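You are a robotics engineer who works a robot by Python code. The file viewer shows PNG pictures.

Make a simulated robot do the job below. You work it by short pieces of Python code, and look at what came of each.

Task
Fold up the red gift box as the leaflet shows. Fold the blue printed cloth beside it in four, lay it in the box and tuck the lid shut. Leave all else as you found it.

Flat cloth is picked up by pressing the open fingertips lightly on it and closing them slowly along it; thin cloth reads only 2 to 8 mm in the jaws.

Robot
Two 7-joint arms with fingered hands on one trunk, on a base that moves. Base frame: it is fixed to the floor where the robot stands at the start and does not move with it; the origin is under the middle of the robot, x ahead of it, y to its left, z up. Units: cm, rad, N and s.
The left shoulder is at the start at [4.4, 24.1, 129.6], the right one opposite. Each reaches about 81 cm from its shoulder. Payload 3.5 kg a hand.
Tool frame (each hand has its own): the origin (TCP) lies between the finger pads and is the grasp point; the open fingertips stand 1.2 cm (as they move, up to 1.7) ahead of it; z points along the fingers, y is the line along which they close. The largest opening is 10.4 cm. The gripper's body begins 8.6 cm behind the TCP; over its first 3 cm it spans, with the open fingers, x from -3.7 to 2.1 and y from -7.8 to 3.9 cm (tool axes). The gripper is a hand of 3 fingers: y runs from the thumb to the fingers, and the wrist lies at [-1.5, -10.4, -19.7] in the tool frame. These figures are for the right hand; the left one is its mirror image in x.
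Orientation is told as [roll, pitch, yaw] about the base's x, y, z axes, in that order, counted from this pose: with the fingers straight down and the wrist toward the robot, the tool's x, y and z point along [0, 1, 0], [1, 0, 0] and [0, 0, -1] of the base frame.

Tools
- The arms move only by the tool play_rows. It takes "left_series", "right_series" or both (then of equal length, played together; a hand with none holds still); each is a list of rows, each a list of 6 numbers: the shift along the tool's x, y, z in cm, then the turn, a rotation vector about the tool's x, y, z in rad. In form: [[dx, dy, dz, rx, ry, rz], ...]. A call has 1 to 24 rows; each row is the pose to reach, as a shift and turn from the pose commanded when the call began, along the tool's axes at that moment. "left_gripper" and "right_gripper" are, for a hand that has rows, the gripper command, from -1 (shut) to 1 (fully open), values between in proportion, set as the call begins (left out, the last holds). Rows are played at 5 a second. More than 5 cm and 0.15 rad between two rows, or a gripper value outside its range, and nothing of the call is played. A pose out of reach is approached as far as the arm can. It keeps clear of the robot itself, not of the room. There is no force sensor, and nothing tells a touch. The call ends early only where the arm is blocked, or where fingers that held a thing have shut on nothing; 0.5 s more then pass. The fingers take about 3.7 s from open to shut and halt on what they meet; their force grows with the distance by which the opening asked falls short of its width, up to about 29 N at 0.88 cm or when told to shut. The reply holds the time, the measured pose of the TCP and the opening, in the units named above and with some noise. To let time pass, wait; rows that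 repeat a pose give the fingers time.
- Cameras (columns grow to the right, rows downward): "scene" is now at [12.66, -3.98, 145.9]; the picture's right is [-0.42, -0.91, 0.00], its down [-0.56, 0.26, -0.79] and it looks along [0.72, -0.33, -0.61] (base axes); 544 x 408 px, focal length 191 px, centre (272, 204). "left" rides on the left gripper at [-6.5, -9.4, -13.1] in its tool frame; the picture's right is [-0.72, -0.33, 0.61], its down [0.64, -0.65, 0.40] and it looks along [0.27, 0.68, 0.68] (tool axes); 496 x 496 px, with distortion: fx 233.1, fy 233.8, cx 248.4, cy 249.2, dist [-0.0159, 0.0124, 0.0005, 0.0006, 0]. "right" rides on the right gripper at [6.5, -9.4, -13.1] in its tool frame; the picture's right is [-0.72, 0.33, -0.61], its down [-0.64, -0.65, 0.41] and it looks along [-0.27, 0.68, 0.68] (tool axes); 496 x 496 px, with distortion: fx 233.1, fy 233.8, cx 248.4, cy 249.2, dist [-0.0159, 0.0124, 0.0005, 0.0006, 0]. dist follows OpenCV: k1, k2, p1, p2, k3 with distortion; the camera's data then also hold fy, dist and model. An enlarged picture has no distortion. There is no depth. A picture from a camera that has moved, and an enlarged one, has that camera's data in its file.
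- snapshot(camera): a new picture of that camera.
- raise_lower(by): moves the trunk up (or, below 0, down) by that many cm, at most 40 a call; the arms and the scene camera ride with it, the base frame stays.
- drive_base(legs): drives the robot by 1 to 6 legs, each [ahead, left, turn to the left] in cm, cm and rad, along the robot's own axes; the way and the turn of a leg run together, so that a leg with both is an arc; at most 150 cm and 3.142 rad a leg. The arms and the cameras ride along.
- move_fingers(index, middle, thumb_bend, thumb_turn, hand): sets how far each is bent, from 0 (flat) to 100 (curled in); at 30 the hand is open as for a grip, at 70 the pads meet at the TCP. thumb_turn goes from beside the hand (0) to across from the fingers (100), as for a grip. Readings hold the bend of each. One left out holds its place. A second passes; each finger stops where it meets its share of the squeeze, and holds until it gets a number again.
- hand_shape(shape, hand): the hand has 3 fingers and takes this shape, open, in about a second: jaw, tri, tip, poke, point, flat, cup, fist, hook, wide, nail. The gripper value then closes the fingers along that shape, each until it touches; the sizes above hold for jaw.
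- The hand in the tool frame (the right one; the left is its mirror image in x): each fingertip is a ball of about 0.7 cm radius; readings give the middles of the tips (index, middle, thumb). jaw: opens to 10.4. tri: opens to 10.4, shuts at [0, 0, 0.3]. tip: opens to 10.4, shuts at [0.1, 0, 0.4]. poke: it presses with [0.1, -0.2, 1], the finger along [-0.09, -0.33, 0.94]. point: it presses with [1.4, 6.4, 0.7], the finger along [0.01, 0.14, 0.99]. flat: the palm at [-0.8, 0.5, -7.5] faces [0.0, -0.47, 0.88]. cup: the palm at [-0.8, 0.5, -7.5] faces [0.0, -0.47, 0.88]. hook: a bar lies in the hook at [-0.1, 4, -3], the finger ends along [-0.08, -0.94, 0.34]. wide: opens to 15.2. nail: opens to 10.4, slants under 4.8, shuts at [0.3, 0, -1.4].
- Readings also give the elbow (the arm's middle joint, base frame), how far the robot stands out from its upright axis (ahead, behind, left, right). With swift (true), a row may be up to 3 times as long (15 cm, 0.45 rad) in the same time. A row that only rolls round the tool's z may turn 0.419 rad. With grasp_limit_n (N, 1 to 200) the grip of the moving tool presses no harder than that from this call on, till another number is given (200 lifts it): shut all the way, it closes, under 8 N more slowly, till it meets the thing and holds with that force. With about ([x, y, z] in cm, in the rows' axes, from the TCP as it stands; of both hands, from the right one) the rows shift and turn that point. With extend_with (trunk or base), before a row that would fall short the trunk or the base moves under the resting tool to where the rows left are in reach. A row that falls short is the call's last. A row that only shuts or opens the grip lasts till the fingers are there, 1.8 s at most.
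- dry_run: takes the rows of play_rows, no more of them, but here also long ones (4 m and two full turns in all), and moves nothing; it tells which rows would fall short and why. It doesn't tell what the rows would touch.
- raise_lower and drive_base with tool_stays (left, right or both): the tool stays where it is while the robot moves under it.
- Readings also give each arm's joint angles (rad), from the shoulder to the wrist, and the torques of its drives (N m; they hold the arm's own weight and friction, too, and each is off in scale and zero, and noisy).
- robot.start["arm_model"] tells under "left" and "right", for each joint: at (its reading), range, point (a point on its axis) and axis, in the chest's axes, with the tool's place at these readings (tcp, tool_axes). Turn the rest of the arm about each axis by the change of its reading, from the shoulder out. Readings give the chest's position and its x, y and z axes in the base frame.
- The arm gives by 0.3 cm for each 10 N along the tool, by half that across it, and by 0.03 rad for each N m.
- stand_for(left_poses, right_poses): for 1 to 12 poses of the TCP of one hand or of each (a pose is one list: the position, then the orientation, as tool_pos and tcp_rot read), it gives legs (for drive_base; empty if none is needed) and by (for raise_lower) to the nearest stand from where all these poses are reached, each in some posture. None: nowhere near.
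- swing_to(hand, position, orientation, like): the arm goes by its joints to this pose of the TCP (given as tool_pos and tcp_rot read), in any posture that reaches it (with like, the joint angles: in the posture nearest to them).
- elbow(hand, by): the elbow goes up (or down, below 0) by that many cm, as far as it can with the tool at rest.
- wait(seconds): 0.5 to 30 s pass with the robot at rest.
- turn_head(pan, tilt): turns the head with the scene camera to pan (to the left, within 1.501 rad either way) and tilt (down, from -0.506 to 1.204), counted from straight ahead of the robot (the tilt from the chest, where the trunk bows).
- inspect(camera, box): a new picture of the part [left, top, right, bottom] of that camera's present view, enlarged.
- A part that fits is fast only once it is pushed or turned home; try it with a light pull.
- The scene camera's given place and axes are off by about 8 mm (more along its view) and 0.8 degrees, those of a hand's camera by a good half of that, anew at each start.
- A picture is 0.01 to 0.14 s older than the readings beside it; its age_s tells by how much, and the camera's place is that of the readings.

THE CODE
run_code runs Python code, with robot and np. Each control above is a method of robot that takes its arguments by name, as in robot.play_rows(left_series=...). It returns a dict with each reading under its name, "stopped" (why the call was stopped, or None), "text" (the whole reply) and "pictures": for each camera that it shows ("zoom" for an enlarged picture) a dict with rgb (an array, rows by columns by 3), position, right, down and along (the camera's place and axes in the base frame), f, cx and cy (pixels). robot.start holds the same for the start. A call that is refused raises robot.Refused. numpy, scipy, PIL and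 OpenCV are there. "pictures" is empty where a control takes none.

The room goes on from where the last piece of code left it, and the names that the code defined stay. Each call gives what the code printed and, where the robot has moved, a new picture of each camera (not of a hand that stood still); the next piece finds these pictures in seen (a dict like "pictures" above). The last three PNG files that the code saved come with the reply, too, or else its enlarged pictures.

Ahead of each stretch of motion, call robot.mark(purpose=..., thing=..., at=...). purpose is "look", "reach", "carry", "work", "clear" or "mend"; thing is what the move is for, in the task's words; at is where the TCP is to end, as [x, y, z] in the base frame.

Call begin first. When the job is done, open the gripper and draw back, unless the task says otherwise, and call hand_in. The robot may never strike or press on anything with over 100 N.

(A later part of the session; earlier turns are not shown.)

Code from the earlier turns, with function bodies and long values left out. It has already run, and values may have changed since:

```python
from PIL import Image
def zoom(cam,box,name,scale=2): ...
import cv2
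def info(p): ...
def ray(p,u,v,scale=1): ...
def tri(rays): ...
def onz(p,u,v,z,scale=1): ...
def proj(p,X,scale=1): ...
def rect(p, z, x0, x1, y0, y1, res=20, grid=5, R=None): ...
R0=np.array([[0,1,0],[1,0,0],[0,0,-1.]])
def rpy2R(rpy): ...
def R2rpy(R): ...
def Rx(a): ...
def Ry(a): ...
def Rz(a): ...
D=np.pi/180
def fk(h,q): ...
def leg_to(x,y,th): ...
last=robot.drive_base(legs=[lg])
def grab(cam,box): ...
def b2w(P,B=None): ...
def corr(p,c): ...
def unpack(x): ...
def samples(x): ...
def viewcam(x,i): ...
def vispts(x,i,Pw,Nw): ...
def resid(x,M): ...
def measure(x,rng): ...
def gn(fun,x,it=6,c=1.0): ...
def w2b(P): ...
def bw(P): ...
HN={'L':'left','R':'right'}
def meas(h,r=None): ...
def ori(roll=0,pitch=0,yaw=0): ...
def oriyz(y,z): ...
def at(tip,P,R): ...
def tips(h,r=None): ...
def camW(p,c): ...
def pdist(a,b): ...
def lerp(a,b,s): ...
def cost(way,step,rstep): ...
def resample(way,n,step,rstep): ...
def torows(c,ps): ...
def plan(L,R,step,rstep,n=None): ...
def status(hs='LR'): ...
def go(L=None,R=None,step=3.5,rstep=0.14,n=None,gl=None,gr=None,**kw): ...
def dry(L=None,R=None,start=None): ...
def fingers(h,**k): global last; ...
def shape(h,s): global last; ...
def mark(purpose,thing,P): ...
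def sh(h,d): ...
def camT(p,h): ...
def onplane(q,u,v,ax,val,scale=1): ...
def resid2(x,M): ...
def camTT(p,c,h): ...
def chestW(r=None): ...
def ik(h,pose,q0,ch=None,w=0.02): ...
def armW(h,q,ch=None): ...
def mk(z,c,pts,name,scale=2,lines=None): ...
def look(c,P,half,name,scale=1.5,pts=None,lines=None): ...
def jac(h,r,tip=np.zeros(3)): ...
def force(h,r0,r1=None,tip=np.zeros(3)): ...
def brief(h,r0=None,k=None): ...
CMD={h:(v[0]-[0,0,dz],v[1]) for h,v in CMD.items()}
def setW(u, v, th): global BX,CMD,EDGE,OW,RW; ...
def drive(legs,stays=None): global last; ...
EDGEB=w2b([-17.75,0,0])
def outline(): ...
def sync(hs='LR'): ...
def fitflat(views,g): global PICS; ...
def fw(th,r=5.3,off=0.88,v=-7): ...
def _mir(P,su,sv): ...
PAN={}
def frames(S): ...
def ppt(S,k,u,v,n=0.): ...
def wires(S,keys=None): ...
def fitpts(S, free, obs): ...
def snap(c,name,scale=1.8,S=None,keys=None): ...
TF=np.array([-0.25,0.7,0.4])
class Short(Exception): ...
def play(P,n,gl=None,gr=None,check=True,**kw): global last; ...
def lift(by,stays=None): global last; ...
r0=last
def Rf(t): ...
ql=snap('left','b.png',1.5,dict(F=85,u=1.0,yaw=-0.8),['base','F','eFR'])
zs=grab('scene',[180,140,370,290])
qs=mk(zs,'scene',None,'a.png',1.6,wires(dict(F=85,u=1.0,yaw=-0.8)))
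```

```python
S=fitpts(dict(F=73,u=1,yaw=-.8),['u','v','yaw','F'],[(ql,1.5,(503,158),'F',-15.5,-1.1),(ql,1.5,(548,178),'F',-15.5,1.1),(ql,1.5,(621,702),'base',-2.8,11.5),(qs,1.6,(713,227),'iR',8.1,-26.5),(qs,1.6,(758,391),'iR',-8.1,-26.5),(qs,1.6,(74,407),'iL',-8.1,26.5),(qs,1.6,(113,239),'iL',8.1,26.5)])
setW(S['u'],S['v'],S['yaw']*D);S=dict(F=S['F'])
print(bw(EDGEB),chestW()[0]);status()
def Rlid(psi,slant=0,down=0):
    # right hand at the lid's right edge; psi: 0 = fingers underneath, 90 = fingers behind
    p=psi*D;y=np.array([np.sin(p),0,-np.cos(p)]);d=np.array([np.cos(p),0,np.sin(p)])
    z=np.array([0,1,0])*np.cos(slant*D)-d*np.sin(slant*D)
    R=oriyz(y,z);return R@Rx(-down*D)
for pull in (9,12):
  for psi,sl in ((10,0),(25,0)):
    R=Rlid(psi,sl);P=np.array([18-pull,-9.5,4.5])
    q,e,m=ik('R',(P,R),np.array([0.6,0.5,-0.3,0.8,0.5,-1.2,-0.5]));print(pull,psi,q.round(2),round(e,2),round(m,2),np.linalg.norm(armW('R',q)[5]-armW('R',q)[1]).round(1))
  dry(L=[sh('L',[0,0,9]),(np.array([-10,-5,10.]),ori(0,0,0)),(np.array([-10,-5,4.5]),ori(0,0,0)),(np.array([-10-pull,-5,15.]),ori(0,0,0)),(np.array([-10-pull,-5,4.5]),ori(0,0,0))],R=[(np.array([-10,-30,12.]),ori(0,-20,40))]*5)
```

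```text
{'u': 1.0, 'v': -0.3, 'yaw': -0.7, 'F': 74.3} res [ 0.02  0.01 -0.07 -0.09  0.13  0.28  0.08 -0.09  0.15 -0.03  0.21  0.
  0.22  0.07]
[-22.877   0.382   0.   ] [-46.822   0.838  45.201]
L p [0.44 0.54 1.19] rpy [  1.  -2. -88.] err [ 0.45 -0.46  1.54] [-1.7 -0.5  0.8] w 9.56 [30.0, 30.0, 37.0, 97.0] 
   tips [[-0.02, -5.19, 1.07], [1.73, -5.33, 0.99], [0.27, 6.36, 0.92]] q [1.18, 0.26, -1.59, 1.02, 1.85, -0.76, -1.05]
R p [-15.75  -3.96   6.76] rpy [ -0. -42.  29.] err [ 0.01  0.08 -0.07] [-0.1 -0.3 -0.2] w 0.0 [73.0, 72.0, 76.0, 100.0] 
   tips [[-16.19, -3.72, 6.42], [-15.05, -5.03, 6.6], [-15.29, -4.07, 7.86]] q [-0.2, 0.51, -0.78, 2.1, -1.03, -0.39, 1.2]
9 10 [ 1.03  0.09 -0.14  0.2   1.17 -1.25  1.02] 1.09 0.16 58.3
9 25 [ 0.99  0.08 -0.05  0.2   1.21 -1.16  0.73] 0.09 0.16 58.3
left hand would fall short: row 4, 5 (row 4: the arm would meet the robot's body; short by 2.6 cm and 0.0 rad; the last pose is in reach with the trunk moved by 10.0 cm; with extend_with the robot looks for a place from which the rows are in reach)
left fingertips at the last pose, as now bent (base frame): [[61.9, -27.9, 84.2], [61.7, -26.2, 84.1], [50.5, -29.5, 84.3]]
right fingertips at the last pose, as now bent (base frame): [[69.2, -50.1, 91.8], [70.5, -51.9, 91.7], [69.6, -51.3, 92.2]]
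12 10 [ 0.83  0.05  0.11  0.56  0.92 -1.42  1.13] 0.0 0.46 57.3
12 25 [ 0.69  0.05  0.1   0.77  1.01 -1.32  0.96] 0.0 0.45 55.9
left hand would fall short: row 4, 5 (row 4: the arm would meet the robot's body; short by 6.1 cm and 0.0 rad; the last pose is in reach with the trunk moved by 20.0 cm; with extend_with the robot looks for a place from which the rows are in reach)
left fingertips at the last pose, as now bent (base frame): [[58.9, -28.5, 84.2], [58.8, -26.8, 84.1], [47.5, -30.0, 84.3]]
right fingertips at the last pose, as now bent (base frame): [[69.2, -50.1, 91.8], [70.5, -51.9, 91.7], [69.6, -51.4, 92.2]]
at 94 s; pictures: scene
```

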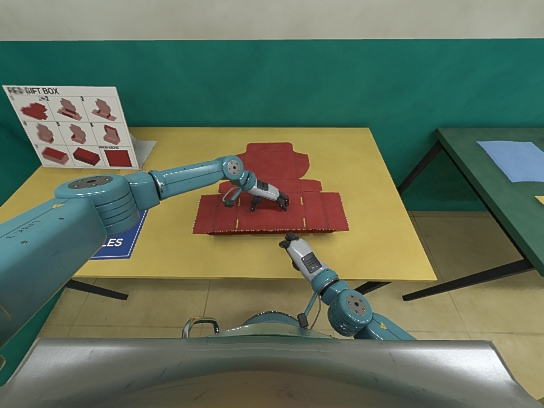

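```python
lib4='''
def handcaps(h,w):
    s=np.clip(w/10.4,0,1.5);I=lambda a,b:np.array(a,float)*(1-s)+np.array(b,float)*s
    iM=np.array([0.7,2.7,-7.4]);mM=np.array([-1.2,3.0,-7.4])
    iP=I([.7,2.6,-3.2],[.75,4.4,-3.6]);iD=I([.65,1.6,-.8],[.7,5.2,-1.1]);iT=I([.6,.7,.4],[.6,5.85,.3])
    mP=I([-1.1,3.7,-2.8],[-1.1,6.0,-3.6]);mD=I([-1.1,2.1,-.5],[-1.1,6.3,-1.1]);mT=I([-1.1,.7,.4],[-1.1,5.9,.4])
    tB=np.array([-.3,-2.8,-9.0]);tM=I([-.2,-2.6,-4.5],[0,-4.2,-5.1]);tI=I([0,-1.9,-1.7],[0,-5.4,-2.2]);tT=I([0,-.8,.3],[0,-5.9,.25])
    C={'i1':(iM,iP,.9),'i2':(iP,iD,.8),'i3':(iD,iT,.72),'m1':(mM,mP,.9),'m2':(mP,mD,.8),'m3':(mD,mT,.72),'t1':(tB,tM,1.5),'t2':(tM,tI,.9),'t3':(tI,tT,.72),
       'p1':([.8,2.3,-8.2],[.3,-5,-13.2],1.45),'p2':([-1.4,2.3,-8.2],[-2.2,-5,-13.2],1.45),'fl':([-1.5,-7.1,-15.3],[-1.5,-7.2,-15.4],3.8),'wr':([-1.5,-10.45,-19.7],[-1.5,-10.5,-19.8],5.3),'cam':([7,-10.4,-14.2],[7,-10.5,-14.3],1.8),'arm':([6.5,-10.2,-14],[1,-7.5,-15],.7)}
    m=np.array([-1,1,1]) if h=='L' else np.ones(3)
    return {k:(np.array(a)*m,np.array(b)*m,r) for k,(a,b,r) in C.items()}
def handpts(h,pose,w):
    P=[];Rr=[];N=[]
    for k,(a,b,r) in handcaps(h,w).items():
        n=max(2,int(np.linalg.norm(b-a)/.5)+1);P.append(np.linspace(a,b,n));Rr+=[r]*n;N+=[k]*n
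    return np.vstack(P)@pose[1].T+pose[0],np.array(Rr),N
def polyd(Q,poly):
    A=np.array(poly,float);Bp=np.roll(A,-1,0);d=Bp-A
    t=np.clip(((Q[:,None,:2]-A)*d).sum(2)/(d*d).sum(1),0,1);e=np.linalg.norm(Q[:,None,:2]-A-t[...,None]*d,axis=2).min(1)
    y=Q[:,1:2];x=Q[:,0:1];c=((A[:,1]>y)!=(Bp[:,1]>y))&(x<A[:,0]+(y-A[:,1])*d[:,0]/np.where(d[:,1]==0,1e-9,d[:,1]))
    return np.hypot(np.where(c.sum(1)%2==1,0,e),Q[:,2])
def clr(h,pose,w,S,thr=0.5,other=None):
    P,Rr,N=handpts(h,pose,w);T=frames(S);out={}
    def rep(name,d):
        for i in np.where(d<thr)[0]:
            k=name+':'+N[i];out[k]=round(min(out.get(k,9),float(d[i])),1)
    for k,(_,_,_,poly) in PAN.items(): rep(k,polyd((P-T[k][1])@T[k][0],poly)-Rr-.135)
    rep('table',np.where(P[:,0]>bw(EDGEB)[0]-Rr,P[:,2]-Rr,9))
    if other:
        P2,R2,_=handpts(*other);rep('hand',(np.linalg.norm(P[:,None]-P2,axis=2)-R2).min(1)-Rr)
    return out
def drawhand(z,c,name,scale,hs):
    q=camW(z,c);im=cv2.resize(z['rgb'],None,fx=scale,fy=scale,interpolation=cv2.INTER_CUBIC)
    for h in hs:
        p,R=meas(h)
        for k,(a,b,r) in handcaps(h,last[HN[h]+'_gripper_width']).items():
            X=np.array([a,b])@R.T+p;dd=(X-q['position'])@q['along']
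            if dd.min()<2: continue
            uv=proj(q,X,scale).astype(int);cv2.line(im,tuple(map(int,uv[0])),tuple(map(int,uv[1])),(0,255,0),1)
            for j in (0,1): cv2.circle(im,tuple(map(int,uv[j])),int(r/dd[j]*q['f']*scale),(255,255,0),1)
    Image.fromarray(im).save(name)
'''
exec(lib4);open('lib4.py','w').write(lib4)
drawhand(grab('right',[120,0,400,300]),'right','a.png',1.5,'L');drawhand(grab('scene',[200,150,350,300]),'scene','b.png',1.6,'LR')
def bk(th,r,v,lid=0):
    s=dict(B=th,lid=lid);return ppt(s,'lid',8.7+r,v)
for th,psi in ((0,15),(25,30),(60,58),(90,85),(115,105),(138,118)):
    Sx=dict(F=74,B=th);P=bk(th,9.3,-10)
    if th==0: Sx=dict(F=74,pitch=14,z=8.9);P=ppt(Sx,'lid',18,-10)
    for sl,dn in ((0,0),(8,0),(8,10)):
        R=Rlid(psi,sl,dn);print(th,psi,sl,dn,P.round(1),clr('R',(P-R@[0,0,.35],R),0.3,Sx,0.2))
```

```text
0 15 0 0 [ 17.5 -10.    4.7] {'lid:i3': -0.4, 'lid:t3': -0.0, 'dR:i3': 0.2, 'table:m1': -0.1, 'table:m2': -0.0}
0 15 8 0 [ 17.5 -10.    4.7] {'lid:i2': 0.2, 'lid:i3': -0.4, 'lid:t3': -0.0, 'dR:i2': 0.2, 'table:m1': -0.0, 'table:m2': 0.1}
0 15 8 10 [ 17.5 -10.    4.7] {'lid:i2': -0.0, 'lid:i3': -0.4, 'lid:t3': -0.0, 'dR:i1': -0.3, 'dR:i2': -0.1, 'dR:i3': -0.0}
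25 30 0 0 [ 17.1 -10.    4.1] {'lid:i3': -0.1, 'lid:m3': 0.1, 'lid:t3': 0.1, 'table:m1': -0.6, 'table:m2': -0.5, 'table:p2': -0.1}
25 30 8 0 [ 17.1 -10.    4.1] {'lid:i3': -0.1, 'lid:m3': 0.1, 'lid:t3': 0.1, 'table:m1': -0.4, 'table:m2': -0.3}
25 30 8 10 [ 17.1 -10.    4.1] {'lid:i3': -0.1, 'lid:m3': 0.1, 'lid:t3': 0.1, 'table:m1': 0.1}
60 58 0 0 [ 13.4 -10.    8.2] {'lid:i3': 0.0, 'lid:m3': -0.0, 'lid:t3': 0.1}
60 58 8 0 [ 13.4 -10.    8.2] {'lid:i3': 0.0, 'lid:m3': -0.0, 'lid:t3': 0.1}
60 58 8 10 [ 13.4 -10.    8.2] {'lid:i3': 0.0, 'lid:m3': -0.0, 'lid:t3': 0.1}
90 85 0 0 [  8.7 -10.    9.4] {'lid:i3': 0.0, 'lid:m3': -0.1, 'lid:t3': 0.1}
90 85 8 0 [  8.7 -10.    9.4] {'lid:i3': 0.0, 'lid:m3': -0.1, 'lid:t3': 0.1}
90 85 8 10 [  8.7 -10.    9.4] {'lid:i3': 0.0, 'lid:m3': -0.1, 'lid:t3': 0.1}
115 105 0 0 [  4.8 -10.    8.6] {'iR:wr': 0.1, 'lid:i3': 0.1, 'lid:m3': -0.2, 'lid:t3': 0.1, 'table:wr': -0.9}
115 105 8 0 [  4.8 -10.    8.6] {'lid:i3': 0.1, 'lid:m3': -0.2, 'lid:t3': 0.1}
115 105 8 10 [  4.8 -10.    8.6] {'lid:i3': 0.1, 'lid:m3': -0.2, 'lid:t3': 0.1}
138 118 0 0 [  1.8 -10.    6.4] {'iR:fl': -2.4, 'iR:wr': -1.9, 'lid:i3': 0.1, 'lid:m3': -0.4, 'lid:t3': 0.0, 'table:fl': -2.1, 'table:wr': -5.2}
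138 118 8 0 [  1.8 -10.    6.4] {'iR:fl': -0.5, 'iR:wr': -1.1, 'lid:i3': 0.1, 'lid:m3': -0.4, 'lid:t3': 0.0, 'table:fl': -0.2, 'table:wr': -2.7}
138 118 8 10 [  1.8 -10.    6.4] {'iR:fl': -1.9, 'iR:wr': -2.3, 'lid:i3': 0.1, 'lid:m3': -0.4, 'lid:t3': 0.0, 'dR:m3': 0.1, 'table:fl': -1.6, 'table:wr': -4.5}
at 97 s; pictures: a.png, b.png
```

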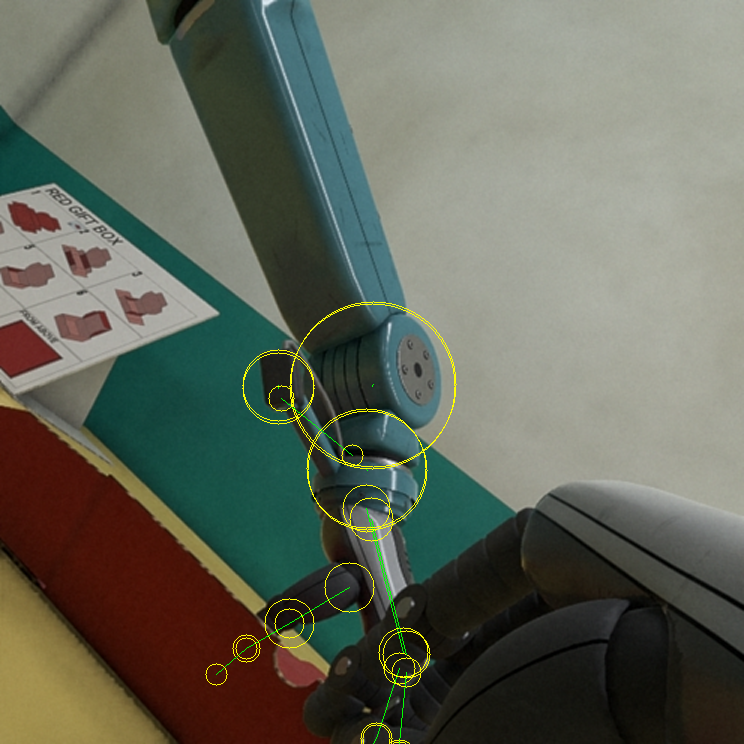

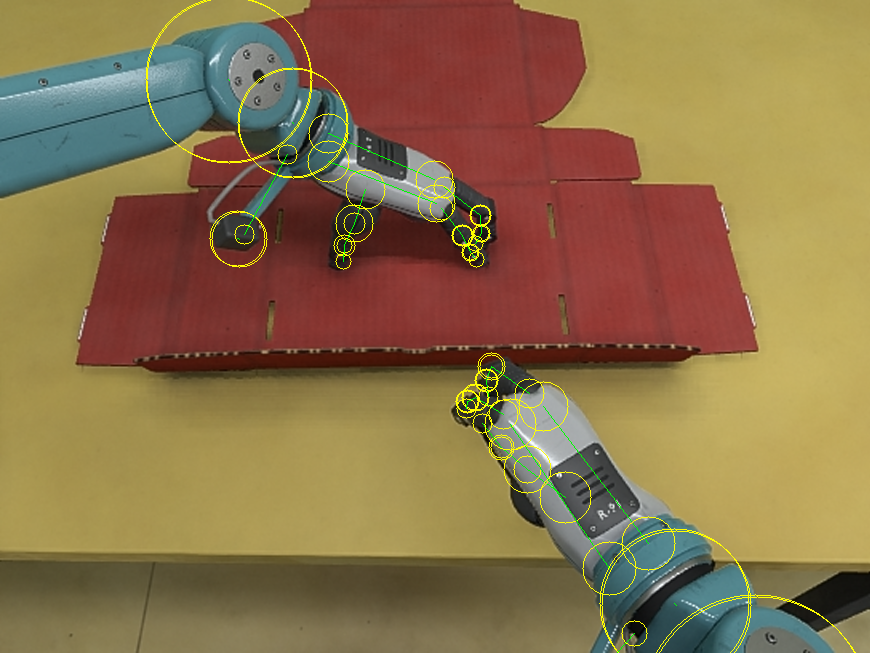

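```python
def g_of(w): return float(np.clip(w/10.4*2-1,-1,1))
def RLp(pitch,lean=20): return Ry(pitch*D)@Rx(-lean*D)@R0
print(RLp(0).round(2), clr('L',(np.array([-9.9,-3.5,4.6]),RLp(-10)),0.3,S))
mark('reach','front wall of the red gift box',[-10.2,-3.5,9])
go(L=[sh('L',[0,0,3.5]),(np.array([-3,0,9.]),ori(0,0,-65)),(np.array([-10.6,-3.0,9.5]),RLp(-10))],
   R=[(np.array([-14,-14,10.]),ori(0,-25,45)),(np.array([-4,-22,12.]),Rlid(90,45))],gl=g_of(4),gr=g_of(2.6))
drive([[0,0,0.42]],'both');sync();status()
last=robot.turn_head(pan=-0.42,tilt=0.98)
```

```text
[[ 0.    1.    0.  ]
 [ 0.94  0.   -0.34]
 [-0.34  0.   -0.94]] {'F:i3': 0.0, 'F:m3': -0.0, 'F:t3': 0.1}
moved [-0.01  0.49 -0.07] 8.52 None
L p [-10.6   -3.08   9.41] rpy [-20. -10.   0.] err [0. 0. 0.] [0. 0. 0.] w 4.02 [55.0, 55.0, 55.0, 100.0] 
   tips [[-7.81, -3.74, 9.7], [-7.85, -2.15, 9.13], [-13.2, -3.17, 8.65]] q [0.87, 0.26, -1.53, 1.98, -0.02, -1.35, 1.66]
R p [ -3.91 -22.02  11.8 ] rpy [45.  0. -0.] err [0. 0. 0.] [0. 0. 0.] w 2.68 [60.0, 61.0, 59.0, 100.0] 
   tips [[-1.9, -21.32, 11.94], [-1.87, -22.61, 10.7], [-5.95, -21.81, 11.6]] q [0.92, 1.43, -1.49, 1.96, 1.21, -0.04, 1.01]
at 104 s; pictures: scene, right, left
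```

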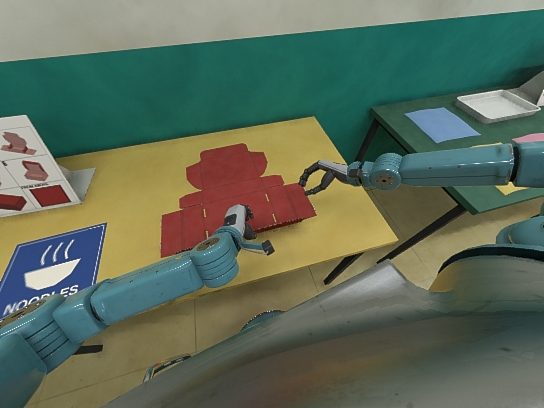

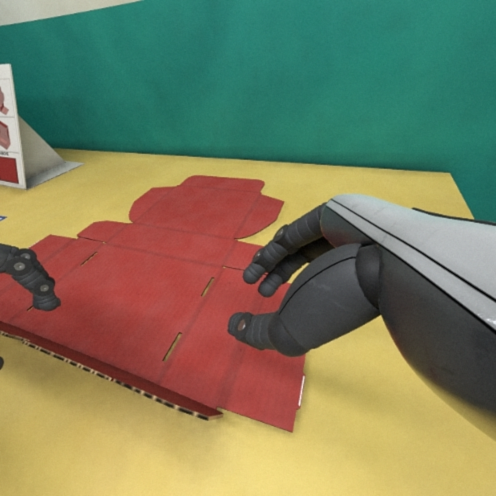

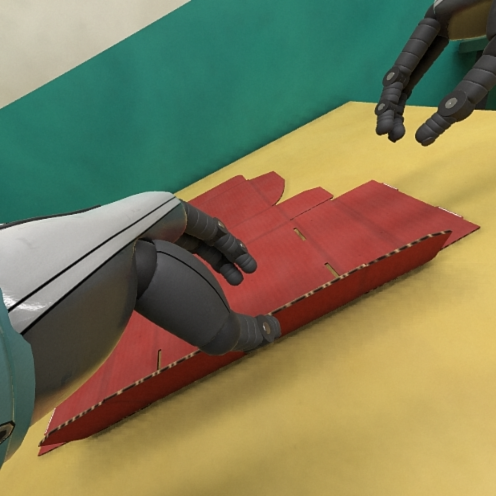

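```python
def tdry(L=None,R=None):
    a={}
    for h,w in (('L',L),('R',R)):
        if w is not None:a[HN[h]+'_series']=torows(CMD[h],w)
    t=robot.dry_run(**a)['text'];print(' | '.join(l[:230] for l in t.split('\n') if 'fingertips' not in l))
print(armW('L',last['left_joint angles']).round(1),armW('R',last['right_joint angles']).round(1))
for pull in (0,3,6):
    tdry(L=[(np.array([-9.9,-3.5,4.6]),RLp(-10)),(np.array([-9.9-pull,-3.5,17.3]),RLp(0)),(np.array([-9.9-pull,-3.5,8]),RLp(0)),(np.array([-9.9-pull,-3.5,4.6]),RLp(5))])
    tdry(R=[(np.array([8-pull,-24,10.]),Rlid(55,15,5)),(np.array([15.8-pull,-20,5.5]),Rlid(18,5,10)),(np.array([15.8-pull,-10,5.5]),Rlid(18,5,10)),(np.array([16.5-pull,-10,5.5]),Rlid(33,5,10))])
```

```text
[[-46.7  18.8  44.9]
 [-47.5  25.4  44.9]
 [-41.7  28.5  38.7]
 [-27.2  32.8  23.7]
 [-24.8  23.8  22.9]
 [-24.    5.1  25.4]
 [-20.    3.6  21.8]] [[-42.6 -15.7  44.9]
 [-41.8 -22.3  44.9]
 [-39.8 -31.1  44.1]
 [-32.9 -50.9  40.3]
 [-26.  -48.1  34.7]
 [-14.3 -37.1  24.6]
 [-11.  -34.   21.5]]
every row is in reach
right hand would fall short: row 2, 3, 4 (row 2: the arm is stretched; short by 3.0 cm and 0.209 rad; another posture of the arm reaches the last pose; with extend_with the robot looks for a place from which the rows are in reach)
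every row is in reach
right hand would fall short: row 2 (row 2: the arm is stretched; short by 0.5 cm and 0.035 rad; another posture of the arm reaches the last pose; with extend_with the robot looks for a place from which the rows are in reach)
every row is in reach
every row is in reach
at 104 s; pictures: scene
```

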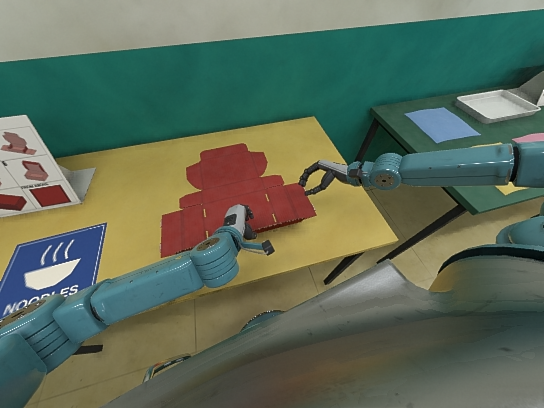

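```python
mark('reach','front wall of the red gift box',[-9.95,-3.5,4.8])
go(L=[(np.array([-10.0,-3.4,4.85]),RLp(-12))],n=4,gl=g_of(2.2))
go(L=[CMD['L']],n=1,gl=-1,grasp_limit_n=12);brief('L');print(last['left_gripper_width'])
mark('carry','red gift box, tilted to get under the back wall',[-15.9,-3.4,17.6])
go(L=[(np.array([-11,-3.4,9]),RLp(-7)),(np.array([-15.9,-3.4,17.6]),RLp(2))],step=2);brief('L');print(last['left_gripper_width'])
Sg=dict(F=74,pitch=15.5,z=10.6,u=-8)
qr=snap('right','a.png',1.8,Sg)
zs=grab('scene',[130,130,350,295]);qs=mk(zs,'scene',None,'b.png',1.7,wires(Sg))
```

```text
L err [-0.01  0.   -0.04] [-0.1  0.1  0.2] tips [[-9.4, -4.05, 4.84], [-9.3, -2.54, 4.35], [-10.61, -3.52, 4.4]] [70.0, 70.0, 70.0, 100.0] 
0.0
L err [ 0.01  0.04 -0.01] [ 0.1 -0.2  0.1] tips [[-15.33, -4.08, 17.52], [-15.29, -2.48, 16.75], [-16.57, -3.48, 17.34]] [70.0, 70.0, 70.0, 100.0] 
0.0
at 109 s; pictures: scene, left, a.png, b.png
```

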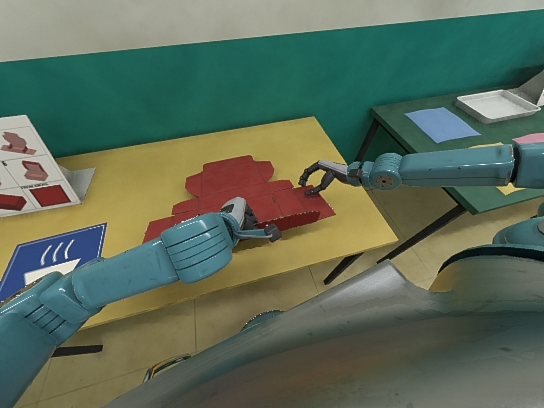

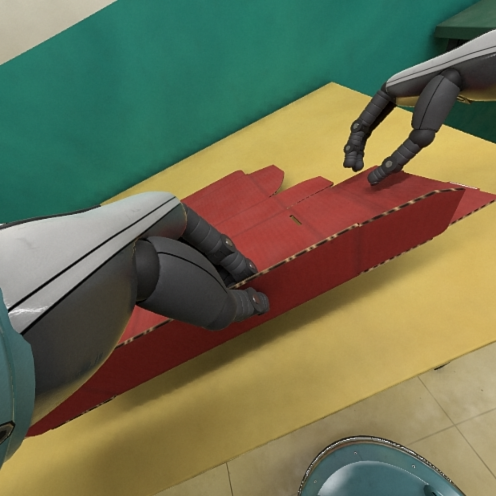

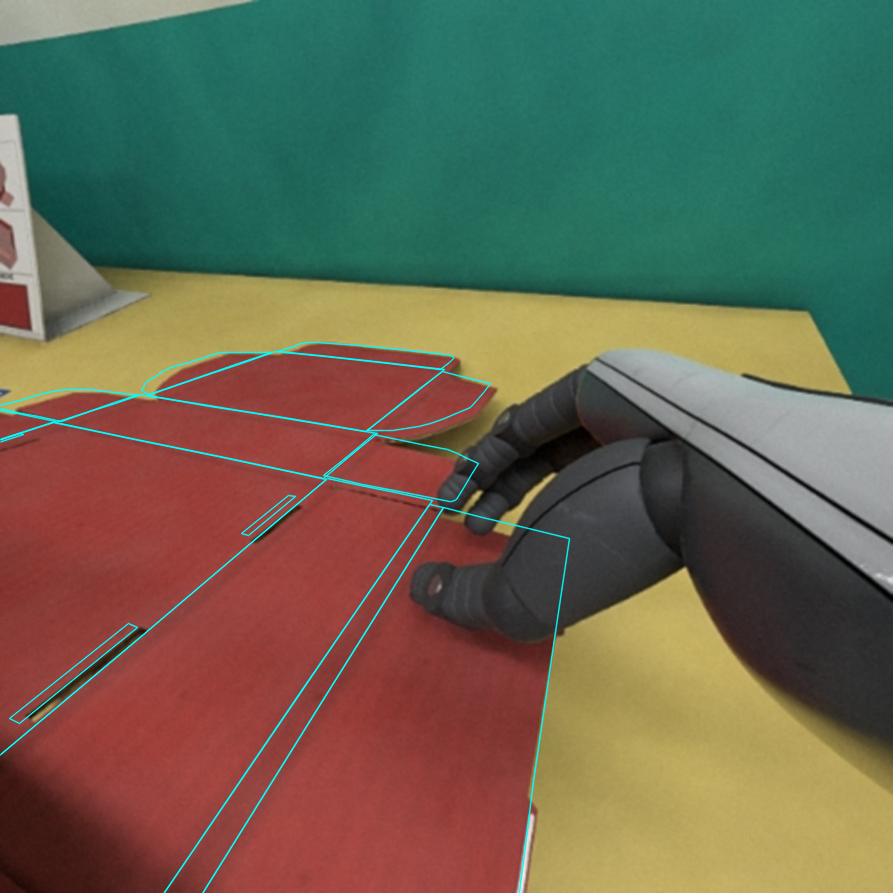

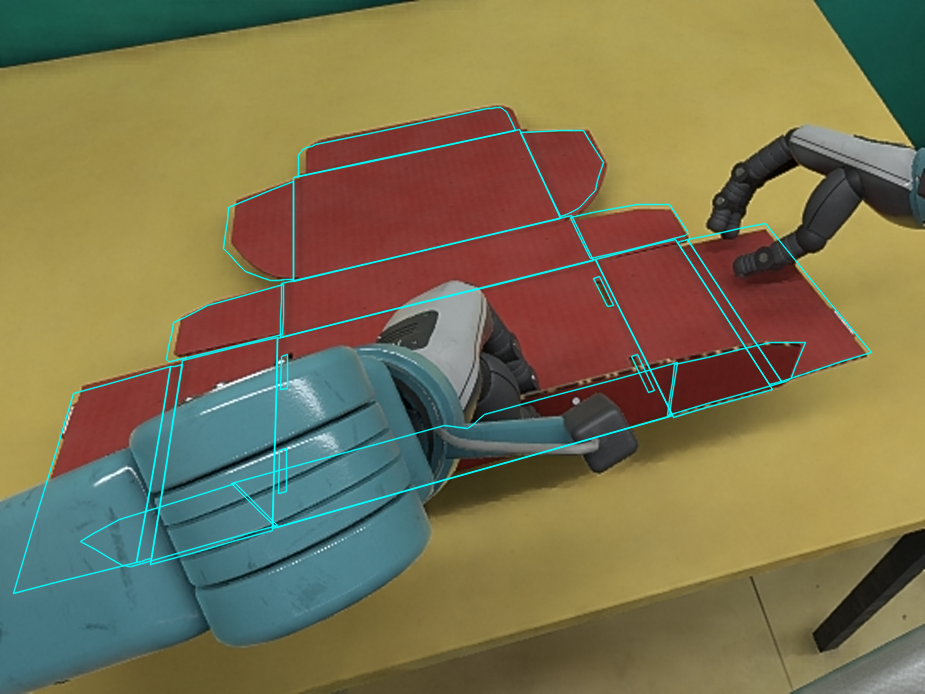

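```python
obs=[(qr,1.8,(497,387),'dR',29.6,-17.1),(qr,1.8,(368,432),'lid',15.6,-11.18),(qr,1.8,(327,487),'base',8.8,-12.1),(qs,1.7,(586,129),'dR',29.6,-17.1),(qs,1.7,(236,201),'dL',29.6,17.1),(qs,1.7,(765,229),'iR',8.1,-26.5),(qs,1.7,(868,355),'iR',-8.1,-26.5),(qs,1.7,(82,387),'iL',8.1,26.5),(qs,1.7,(669,210),'eBR',13.7,-20.3)]
ql=camW(seen['left'],'left');obs+=[(ql,1,(362,223),'F',-15.5,-12.1),(ql,1,(362,272),'base',-8.8,-12.1)]
Sg=fitpts(Sg,['u','v','z','yaw','pitch','roll','B','F'],obs)
P=ppt(Sg,'lid',18.0,-9.8);print(P,frames(Sg)['lid'][0].round(2))
Rg=Rlid(2,4,10)
way=[(CMD['R'][0]+[3,-1,3],Rlid(80,40)),(np.array([10,-23,12.5]),Rlid(45,20,5)),(P+[0.3,-11,1.0],Rlid(8,6,10)),(P+[0,-6,0.45],Rg),(P+[0,-0.3,0.3],Rg)]
for p in resample([CMD['R']]+way,14,3,.14): print(p[0].round(1),clr('R',p,2.6,Sg,0.6))
tdry(R=way)
```

```text
{'u': -7.6, 'v': -0.0, 'z': 10.2, 'yaw': -1.0, 'pitch': 17.5, 'roll': 0.1, 'B': 3.2, 'F': 71.0} res [-0.12 -0.16  0.26  0.28  0.14 -0.13  0.2   0.06 -0.17  0.08  0.09  0.03
  0.06 -0.07 -0.17  0.07  0.21 -0.1   0.04 -0.04 -0.32  0.18]
[  9.483 -10.121   5.464] [[ 0.97  0.02  0.25]
 [-0.02  1.   -0.01]
 [-0.25  0.    0.97]]
[ -1.8 -22.7  14. ] {}
[  0.5 -23.   14.5] {}
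[  2.9 -23.   14. ] {}
[  5.3 -23.   13.5] {}
[  7.7 -23.   13. ] {}
[ 10.  -23.   12.4] {}
[ 10.  -22.6  11.1] {}
[  9.9 -22.2   9.8] {}
[  9.9 -21.8   8.5] {}
[  9.8 -21.4   7.2] {}
[  9.7 -19.8   6.3] {}
[  9.5 -16.7   6. ] {'dR:i3': 0.6}
[  9.5 -13.6   5.8] {'dR:i3': 0.5}
[  9.5 -10.4   5.8] {'dR:i1': 0.2}
every row is in reach
at 109 s; pictures: scene
```

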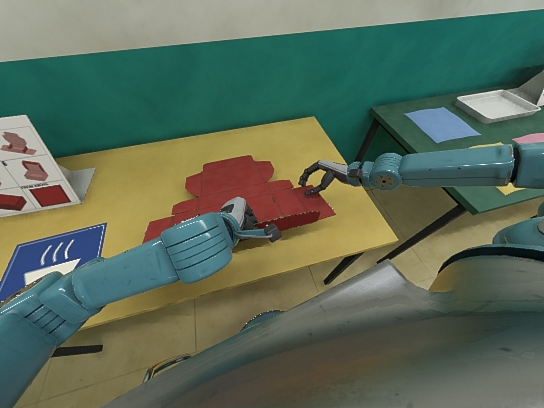

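```python
mark('reach','lid edge next to the back wall',P)
go(R=way[:3]+[(P+[0.1,-9.3,0.55],Rg)],step=3);brief('R')
qr=snap('right','a.png',1.8,Sg,['lid','dR','eBR','B'])
ql=look('left',P+[0,-6,0],9,'b.png',1.4,pts=tips('R'),lines=wires(Sg,['lid','dR','eBR']))
```

```text
R err [-0.12  0.03  0.08] [ 0.1 -0.1 -0. ] tips [[10.13, -19.31, 4.06], [8.35, -19.47, 3.98], [9.35, -18.75, 8.05]] [60.0, 61.0, 59.0, 100.0]
at 113 s; pictures: scene, right, a.png, b.png
```

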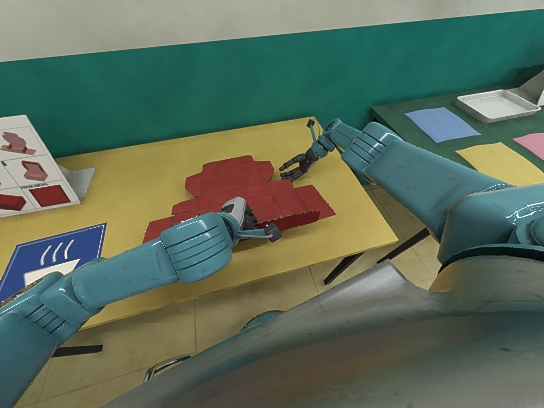

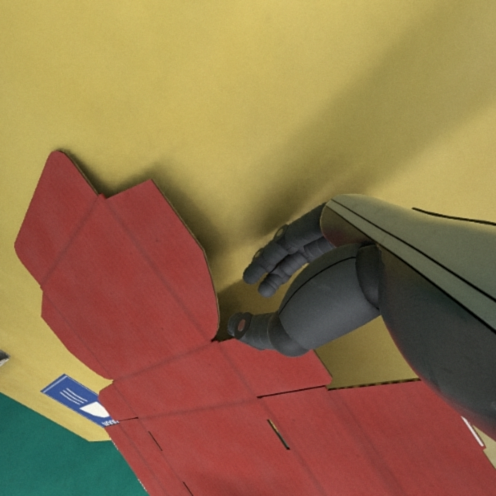

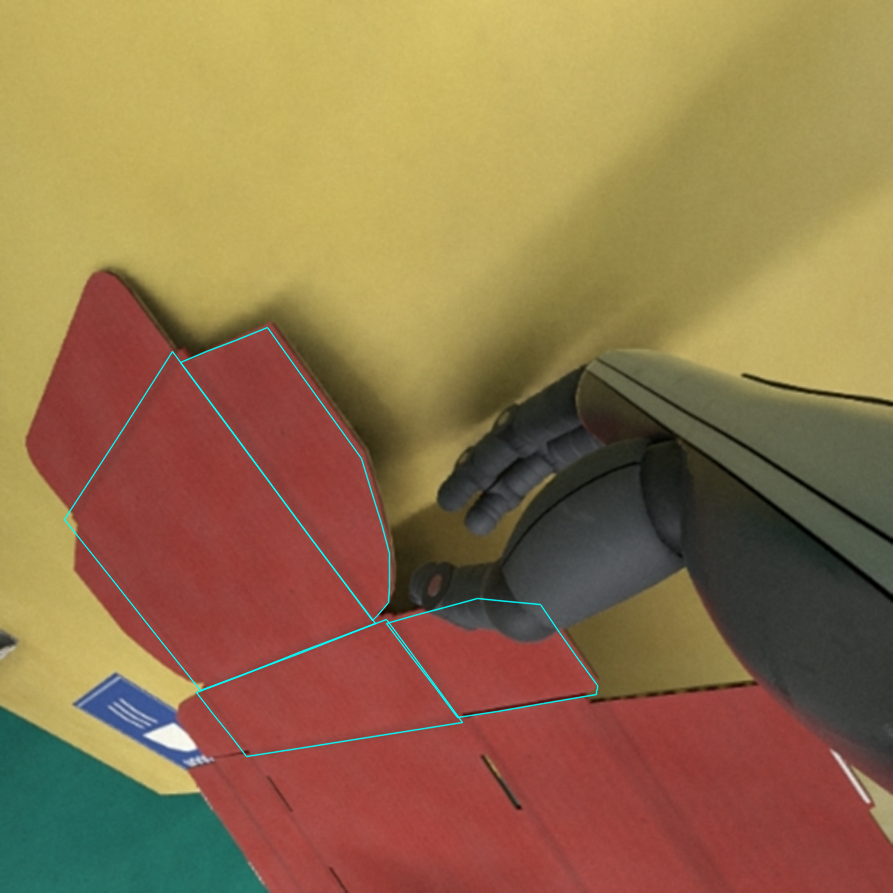

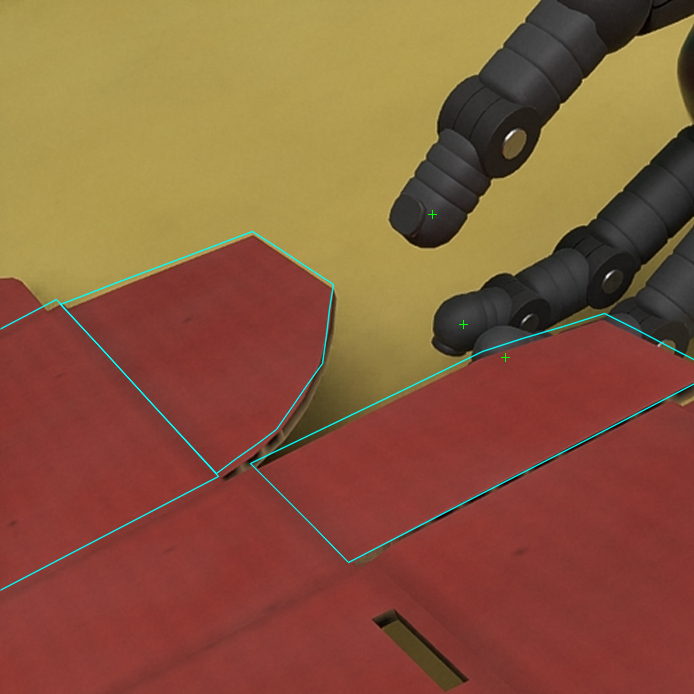

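```python
go(R=[(P+[0,-0.3,0.3],Rg)],step=2.2)
go(R=[(P+[0,-0.3,0.05],Rlid(0,4,7))],n=2,gr=-1,grasp_limit_n=18)
go(R=[CMD['R']],n=1);brief('R');brief('L')
def bowstate(th):
    sb=min(th,0.37*th+14)
    al=np.interp(th,[3,20,35,45],[17.5,10,3,0]);zc=np.interp(th,[3,20,35,45],[7.6,4.5,1.2,0])
    s=dict(B=th,lid=0.25*sb,F=np.interp(th,[3,12,22,90,138],[71,88,96,98,108]),pitch=al,yaw=-1.0)
    s['z']=zc-(ppt(s,'base',8.7,0)[2]-.135)
    s['u']=np.interp(th,[3,20,45,138],[-15.9,-15.4,-15.0,-14.2])-ppt(s,'F',-13.25,-3.4)[0]
    return s
def bowposes(th):
    s=bowstate(th)
    RLh=RLp(np.interp(th,[3,20,45,100,138],[2,8,2,-3,-5]))
    pl=ppt(s,'F',-13.25,-3.4);pr=ppt(s,'lid',18,-9.8)
    RRh=Rlid(np.interp(th,[3,20,45,90,115,138],[0,17,48,88,102,110]),np.interp(th,[3,45,90,138],[4,4,10,24]),np.interp(th,[3,45,90,138],[7,7,3,0]))
    return s,(pl-RLh@[0,0,.35],RLh),(pr-RRh@[0,0,.35],RRh)
ths=[3,12,20,35,45,60,75,90,105,120,130,138]
for th in ths:
    s,a,b=bowposes(th)
    print(th,a[0].round(1),b[0].round(1),{k:v for k,v in clr('L',a,.3,s,.6).items() if k[-1]!='3'},{k:v for k,v in clr('R',b,.3,s,.6,('L',a,.3)).items() if k[-1]!='3'})
tdry(L=[bowposes(t)[1] for t in ths],R=[bowposes(t)[2] for t in ths]);print(CMD['L'][0],CMD['R'][0])
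```

```text
R err [-0.12 -0.03  0.1 ] [ 0.   0.1 -0.1] tips [[9.89, -10.13, 5.05], [8.36, -10.44, 5.19], [9.46, -10.19, 6.36]] [70.0, 71.0, 69.0, 100.0] 
L err [ 0.02  0.04 -0.03] [ 0.1 -0.2  0.1] tips [[-15.32, -4.08, 17.5], [-15.28, -2.49, 16.73], [-16.56, -3.48, 17.32]] [70.0, 70.0, 70.0, 100.0] 
3 [-15.9  -3.1  17.8] [  9.7 -10.4   5.5] {} {'lid:i2': 0.4, 'dR:i1': 0.6, 'dR:i2': 0.4}
12 [-15.6  -3.1  15. ] [  9.6 -10.5   6. ] {} {'lid:i2': 0.5, 'dR:i2': 0.5}
20 [-15.4  -3.1  12.4] [  9.6 -10.5   6.5] {} {'lid:i2': 0.6, 'dR:i2': 0.6}
35 [-15.1  -3.1   7.1] [  9.1 -10.4   6.6] {} {}
45 [-15.   -3.1   5. ] [  8.1 -10.4   7. ] {} {}
60 [-14.9  -3.1   5. ] [  6.1 -10.4   8.4] {} {}
75 [-14.7  -3.1   5. ] [  3.9 -10.3   9.2] {'F:i2': 0.6} {}
90 [-14.6  -3.1   5. ] [  1.5 -10.3   9.4] {'F:i2': 0.5} {}
105 [-14.5  -3.1   4.9] [ -1.  -10.2   9. ] {'F:i2': 0.4} {'dR:t1': 0.5}
120 [-14.4  -3.1   4.9] [ -3.4 -10.2   7.9] {'F:i2': 0.3} {'lid:m2': 0.6, 'lid:t2': 0.5, 'dR:t1': -0.3, 'dR:t2': 0.4}
130 [-14.3  -3.2   4.8] [ -4.7 -10.2   6.9] {'F:i2': 0.2, 'lid:i1': -0.9, 'lid:m1': -0.9, 'lid:p1': -1.6, 'lid:p2': -1.5, 'T:p1': -1.5, 'T:p2': -0.8, 'T:fl': -2.8, 'T:wr': 0.5} {'B:m2': 0.5, 'lid:m2': 0.4, 'lid:t2': 0.2, 'dR:m2': 0.4, 'dR:t1': -1.0, 'dR:t2': 0.0}
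138 [-14.2  -3.2   4.8] [ -5.7 -10.1   5.9] {'F:i2': 0.1, 'lid:i1': -0.9, 'lid:i2': -0.4, 'lid:m1': -1.0, 'lid:m2': -0.1, 'lid:t1': -1.5, 'T:t1': -0.7, 'T:fl': -0.4} {'B:m2': 0.3, 'lid:m2': 0.2, 'lid:t2': -0.0, 'dR:m2': 0.2, 'dR:t1': -1.6, 'dR:t2': -0.4}
every row is in reach
[-15.9  -3.4  17.6] [  9.483 -10.421   5.514]
at 117 s; pictures: scene, right
```

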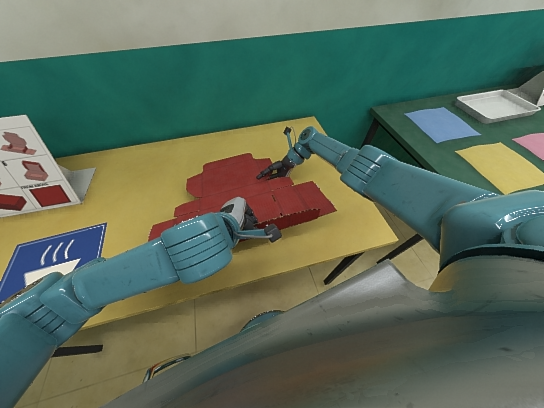

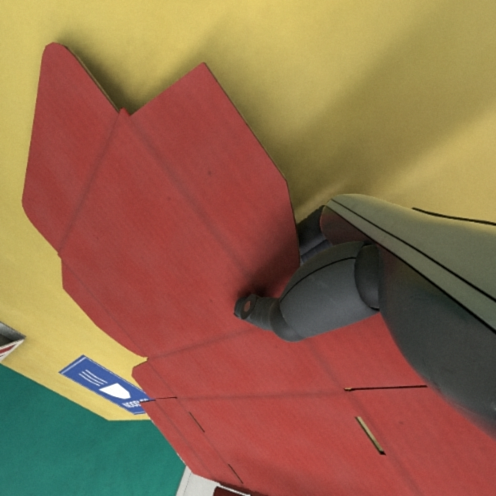

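```python
def bowposes(th):
    s=bowstate(th)
    RLh=RLp(np.interp(th,[3,20,45,100,138],[2,8,2,-3,-8]))
    pl=ppt(s,'F',-13.25,-3.7);pr=ppt(s,'lid',17.9,-9.8)
    RRh=Rlid(np.interp(th,[3,20,45,90,115,138],[0,17,48,90,106,117]),np.interp(th,[3,45,90,138],[4,4,8,20]),np.interp(th,[3,45,90,138],[7,7,0,-10]))
    return s,(pl-RLh@[0,0,.35],RLh),(pr-RRh@[0,0,.35],RRh)
def bow(ths,**k):
    ps=[bowposes(t) for t in ths]
    play({'L':[p[1] for p in ps],'R':[p[2] for p in ps]},len(ps),**k)
mark('work','back wall of the red gift box',bowposes(45)[2][0]);r0=last
bow(np.linspace(6,45,14),grasp_limit_n=18)
brief('L');brief('R')
s=bowstate(45)
zs=grab('scene',[130,110,350,275]);qs=mk(zs,'scene',None,'b.png',1.7,wires(s));ql=snap('left','a.png',1.5,s)
```

```text
L err [-0.22  0.   -0.14] [ 0.3  0.6 -0.2] tips [[-14.83, -4.26, 4.64], [-14.69, -2.58, 4.22], [-15.93, -3.53, 4.56]] [70.0, 71.0, 70.0, 100.0] 
R err [ 0.09 -0.22  0.28] [-0.2  0.1 -0.3] tips [[8.93, -10.12, 7.01], [7.62, -10.5, 6.22], [7.71, -10.39, 7.78]] [68.0, 72.0, 69.0, 100.0]
at 120 s; pictures: scene, right, left, b.png, a.png
```

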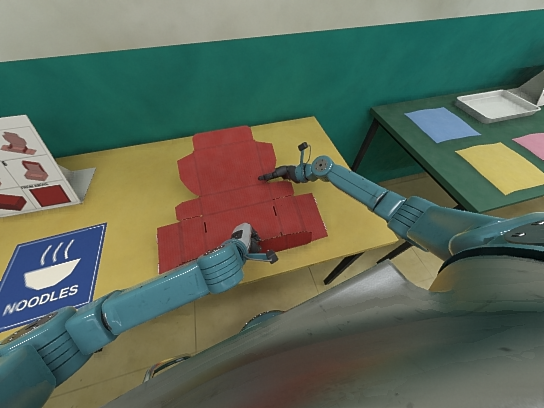

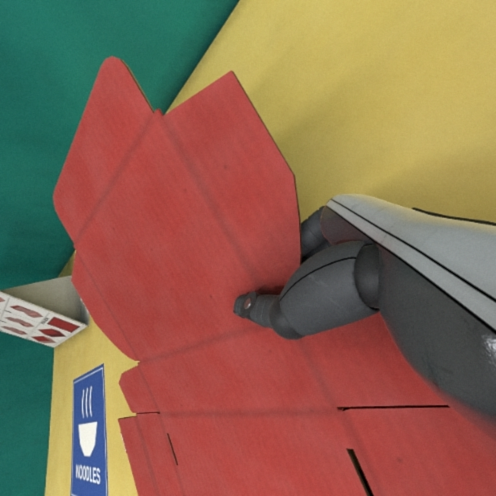

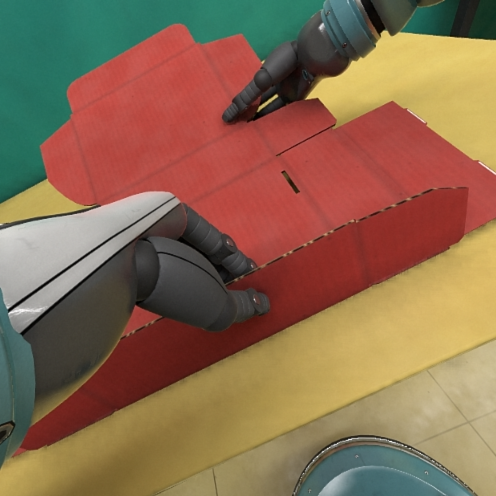

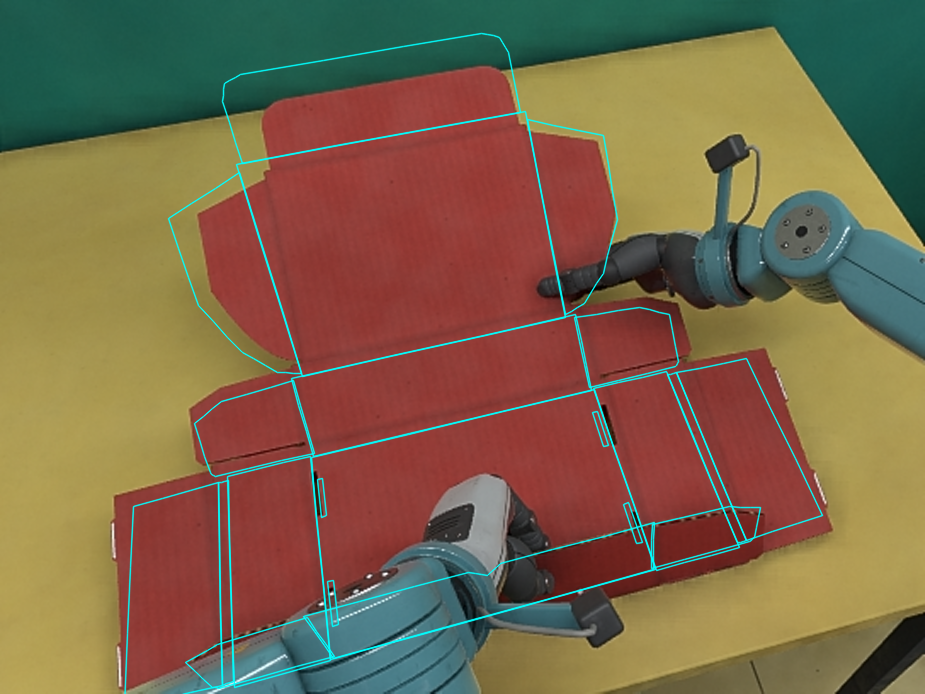

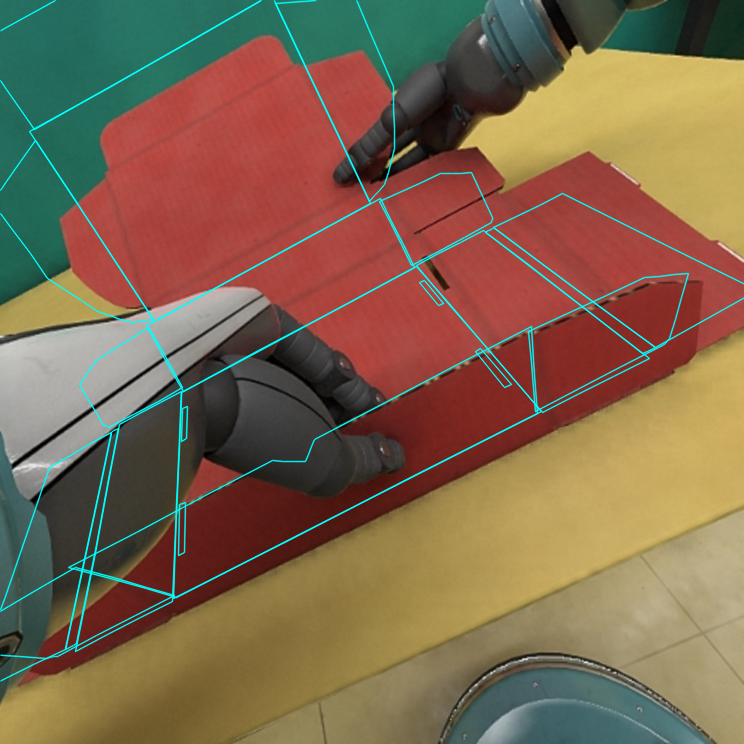

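```python
obs=[(qs,1.7,(114,496),'iL',8.1,26.5),(qs,1.7,(765,348),'iR',8.1,-26.5),(qs,1.7,(832,531),'iR',-8.1,-26.5),(qs,1.7,(198,213),'dL',29.6,17.1),(qs,1.7,(598,141),'dR',29.6,-17.1),(qs,1.7,(190,409),'eBL',13.7,20.3),(qs,1.7,(305,444),'base',8.8,12.1),(qs,1.7,(602,376),'base',8.8,-12.1),
(ql,1.5,(590,152),'iR',8.1,-26.5),(ql,1.5,(414,234),'base',8.8,-12.1),(ql,1.5,(363,51),'dR',29.6,-17.1),(ql,1.5,(61,218),'dL',29.6,17.1),(ql,1.5,(535,331),'F',-15.5,-12.1),(ql,1.5,(487,148),'eBR',13.7,-20.3),(ql,1.5,(700,281),'eFR',-13.7,-20.3)]
s2=fitpts(s,['u','v','z','yaw','pitch','roll','B','F','lid'],obs)
for k,pt in (('lid',meas('R')),('F',meas('L'))):
    R_,t_=frames(s2)[k];print(k,(pt[0]+pt[1]@[0,0,.35]-t_)@R_)
print(force('L',r0),force('R',r0))
ql=snap('left','a.png',1.5,s2)
```

```text
{'u': -8.2, 'v': -0.3, 'z': 1.9, 'yaw': -1.8, 'pitch': -13.7, 'roll': 0.2, 'B': 5.9, 'F': 121.7, 'lid': 5.4} res [ 0.02 -0.06  0.12  0.05  0.12  0.04  0.08  0.12  0.11  0.11 -0.02 -0.08
  0.06 -0.02 -0.02  0.13  0.04 -0.03  0.24  0.03  0.19 -0.06 -0.08  0.03
  0.06 -0.06 -0.85 -0.1  -0.03  0.06]
lid [17.38  -9.411 -0.03 ]
F [-13.473  -3.421   0.015]
[-4.279  1.28  -2.162] [5.317 3.251 0.787]
at 120 s; pictures: a.png
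```

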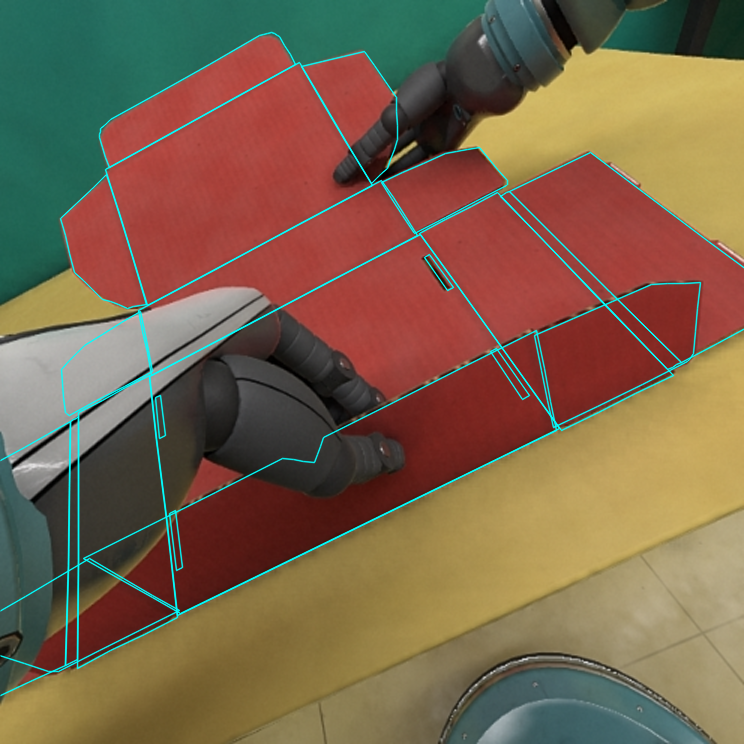

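```python
def pin(h,P,R): return (np.array(P,float)-R@[0,0,.35],R)
go(L=[pin('L',[-15.2,-3.4,4.0],RLp(14))],R=[pin('R',[5.3,-10.0,7.0],Rlid(56,4,6))],n=6,grasp_limit_n=22)
brief('L',r0);brief('R',r0)
s3=dict(s2,pitch=-3,z=.5,u=-9.5,B=38,F=132,lid=8)
zs=grab('scene',[130,110,350,275]);qs=mk(zs,'scene',None,'b.png',1.7,wires(s3));ql=snap('left','a.png',1.5,s3)
```

```text
L err [-0.42  0.07 -0.19] [ 0.3  0.6 -0.2] tips [[-15.1, -3.97, 3.86], [-15.24, -2.37, 3.41], [-16.29, -3.31, 4.0]] [70.0, 71.0, 70.0, 100.0] F [-7.6  2.1 -1.5]
R err [ 0.27 -0.3   0.3 ] [-0.  -0.1 -0.4] tips [[6.55, -10.19, 7.49], [5.29, -10.58, 6.13], [5.13, -10.42, 7.78]] [68.0, 71.0, 70.0, 100.0] F [9.6 4.5 1.5]
at 122 s; pictures: scene, right, left, b.png, a.png
```

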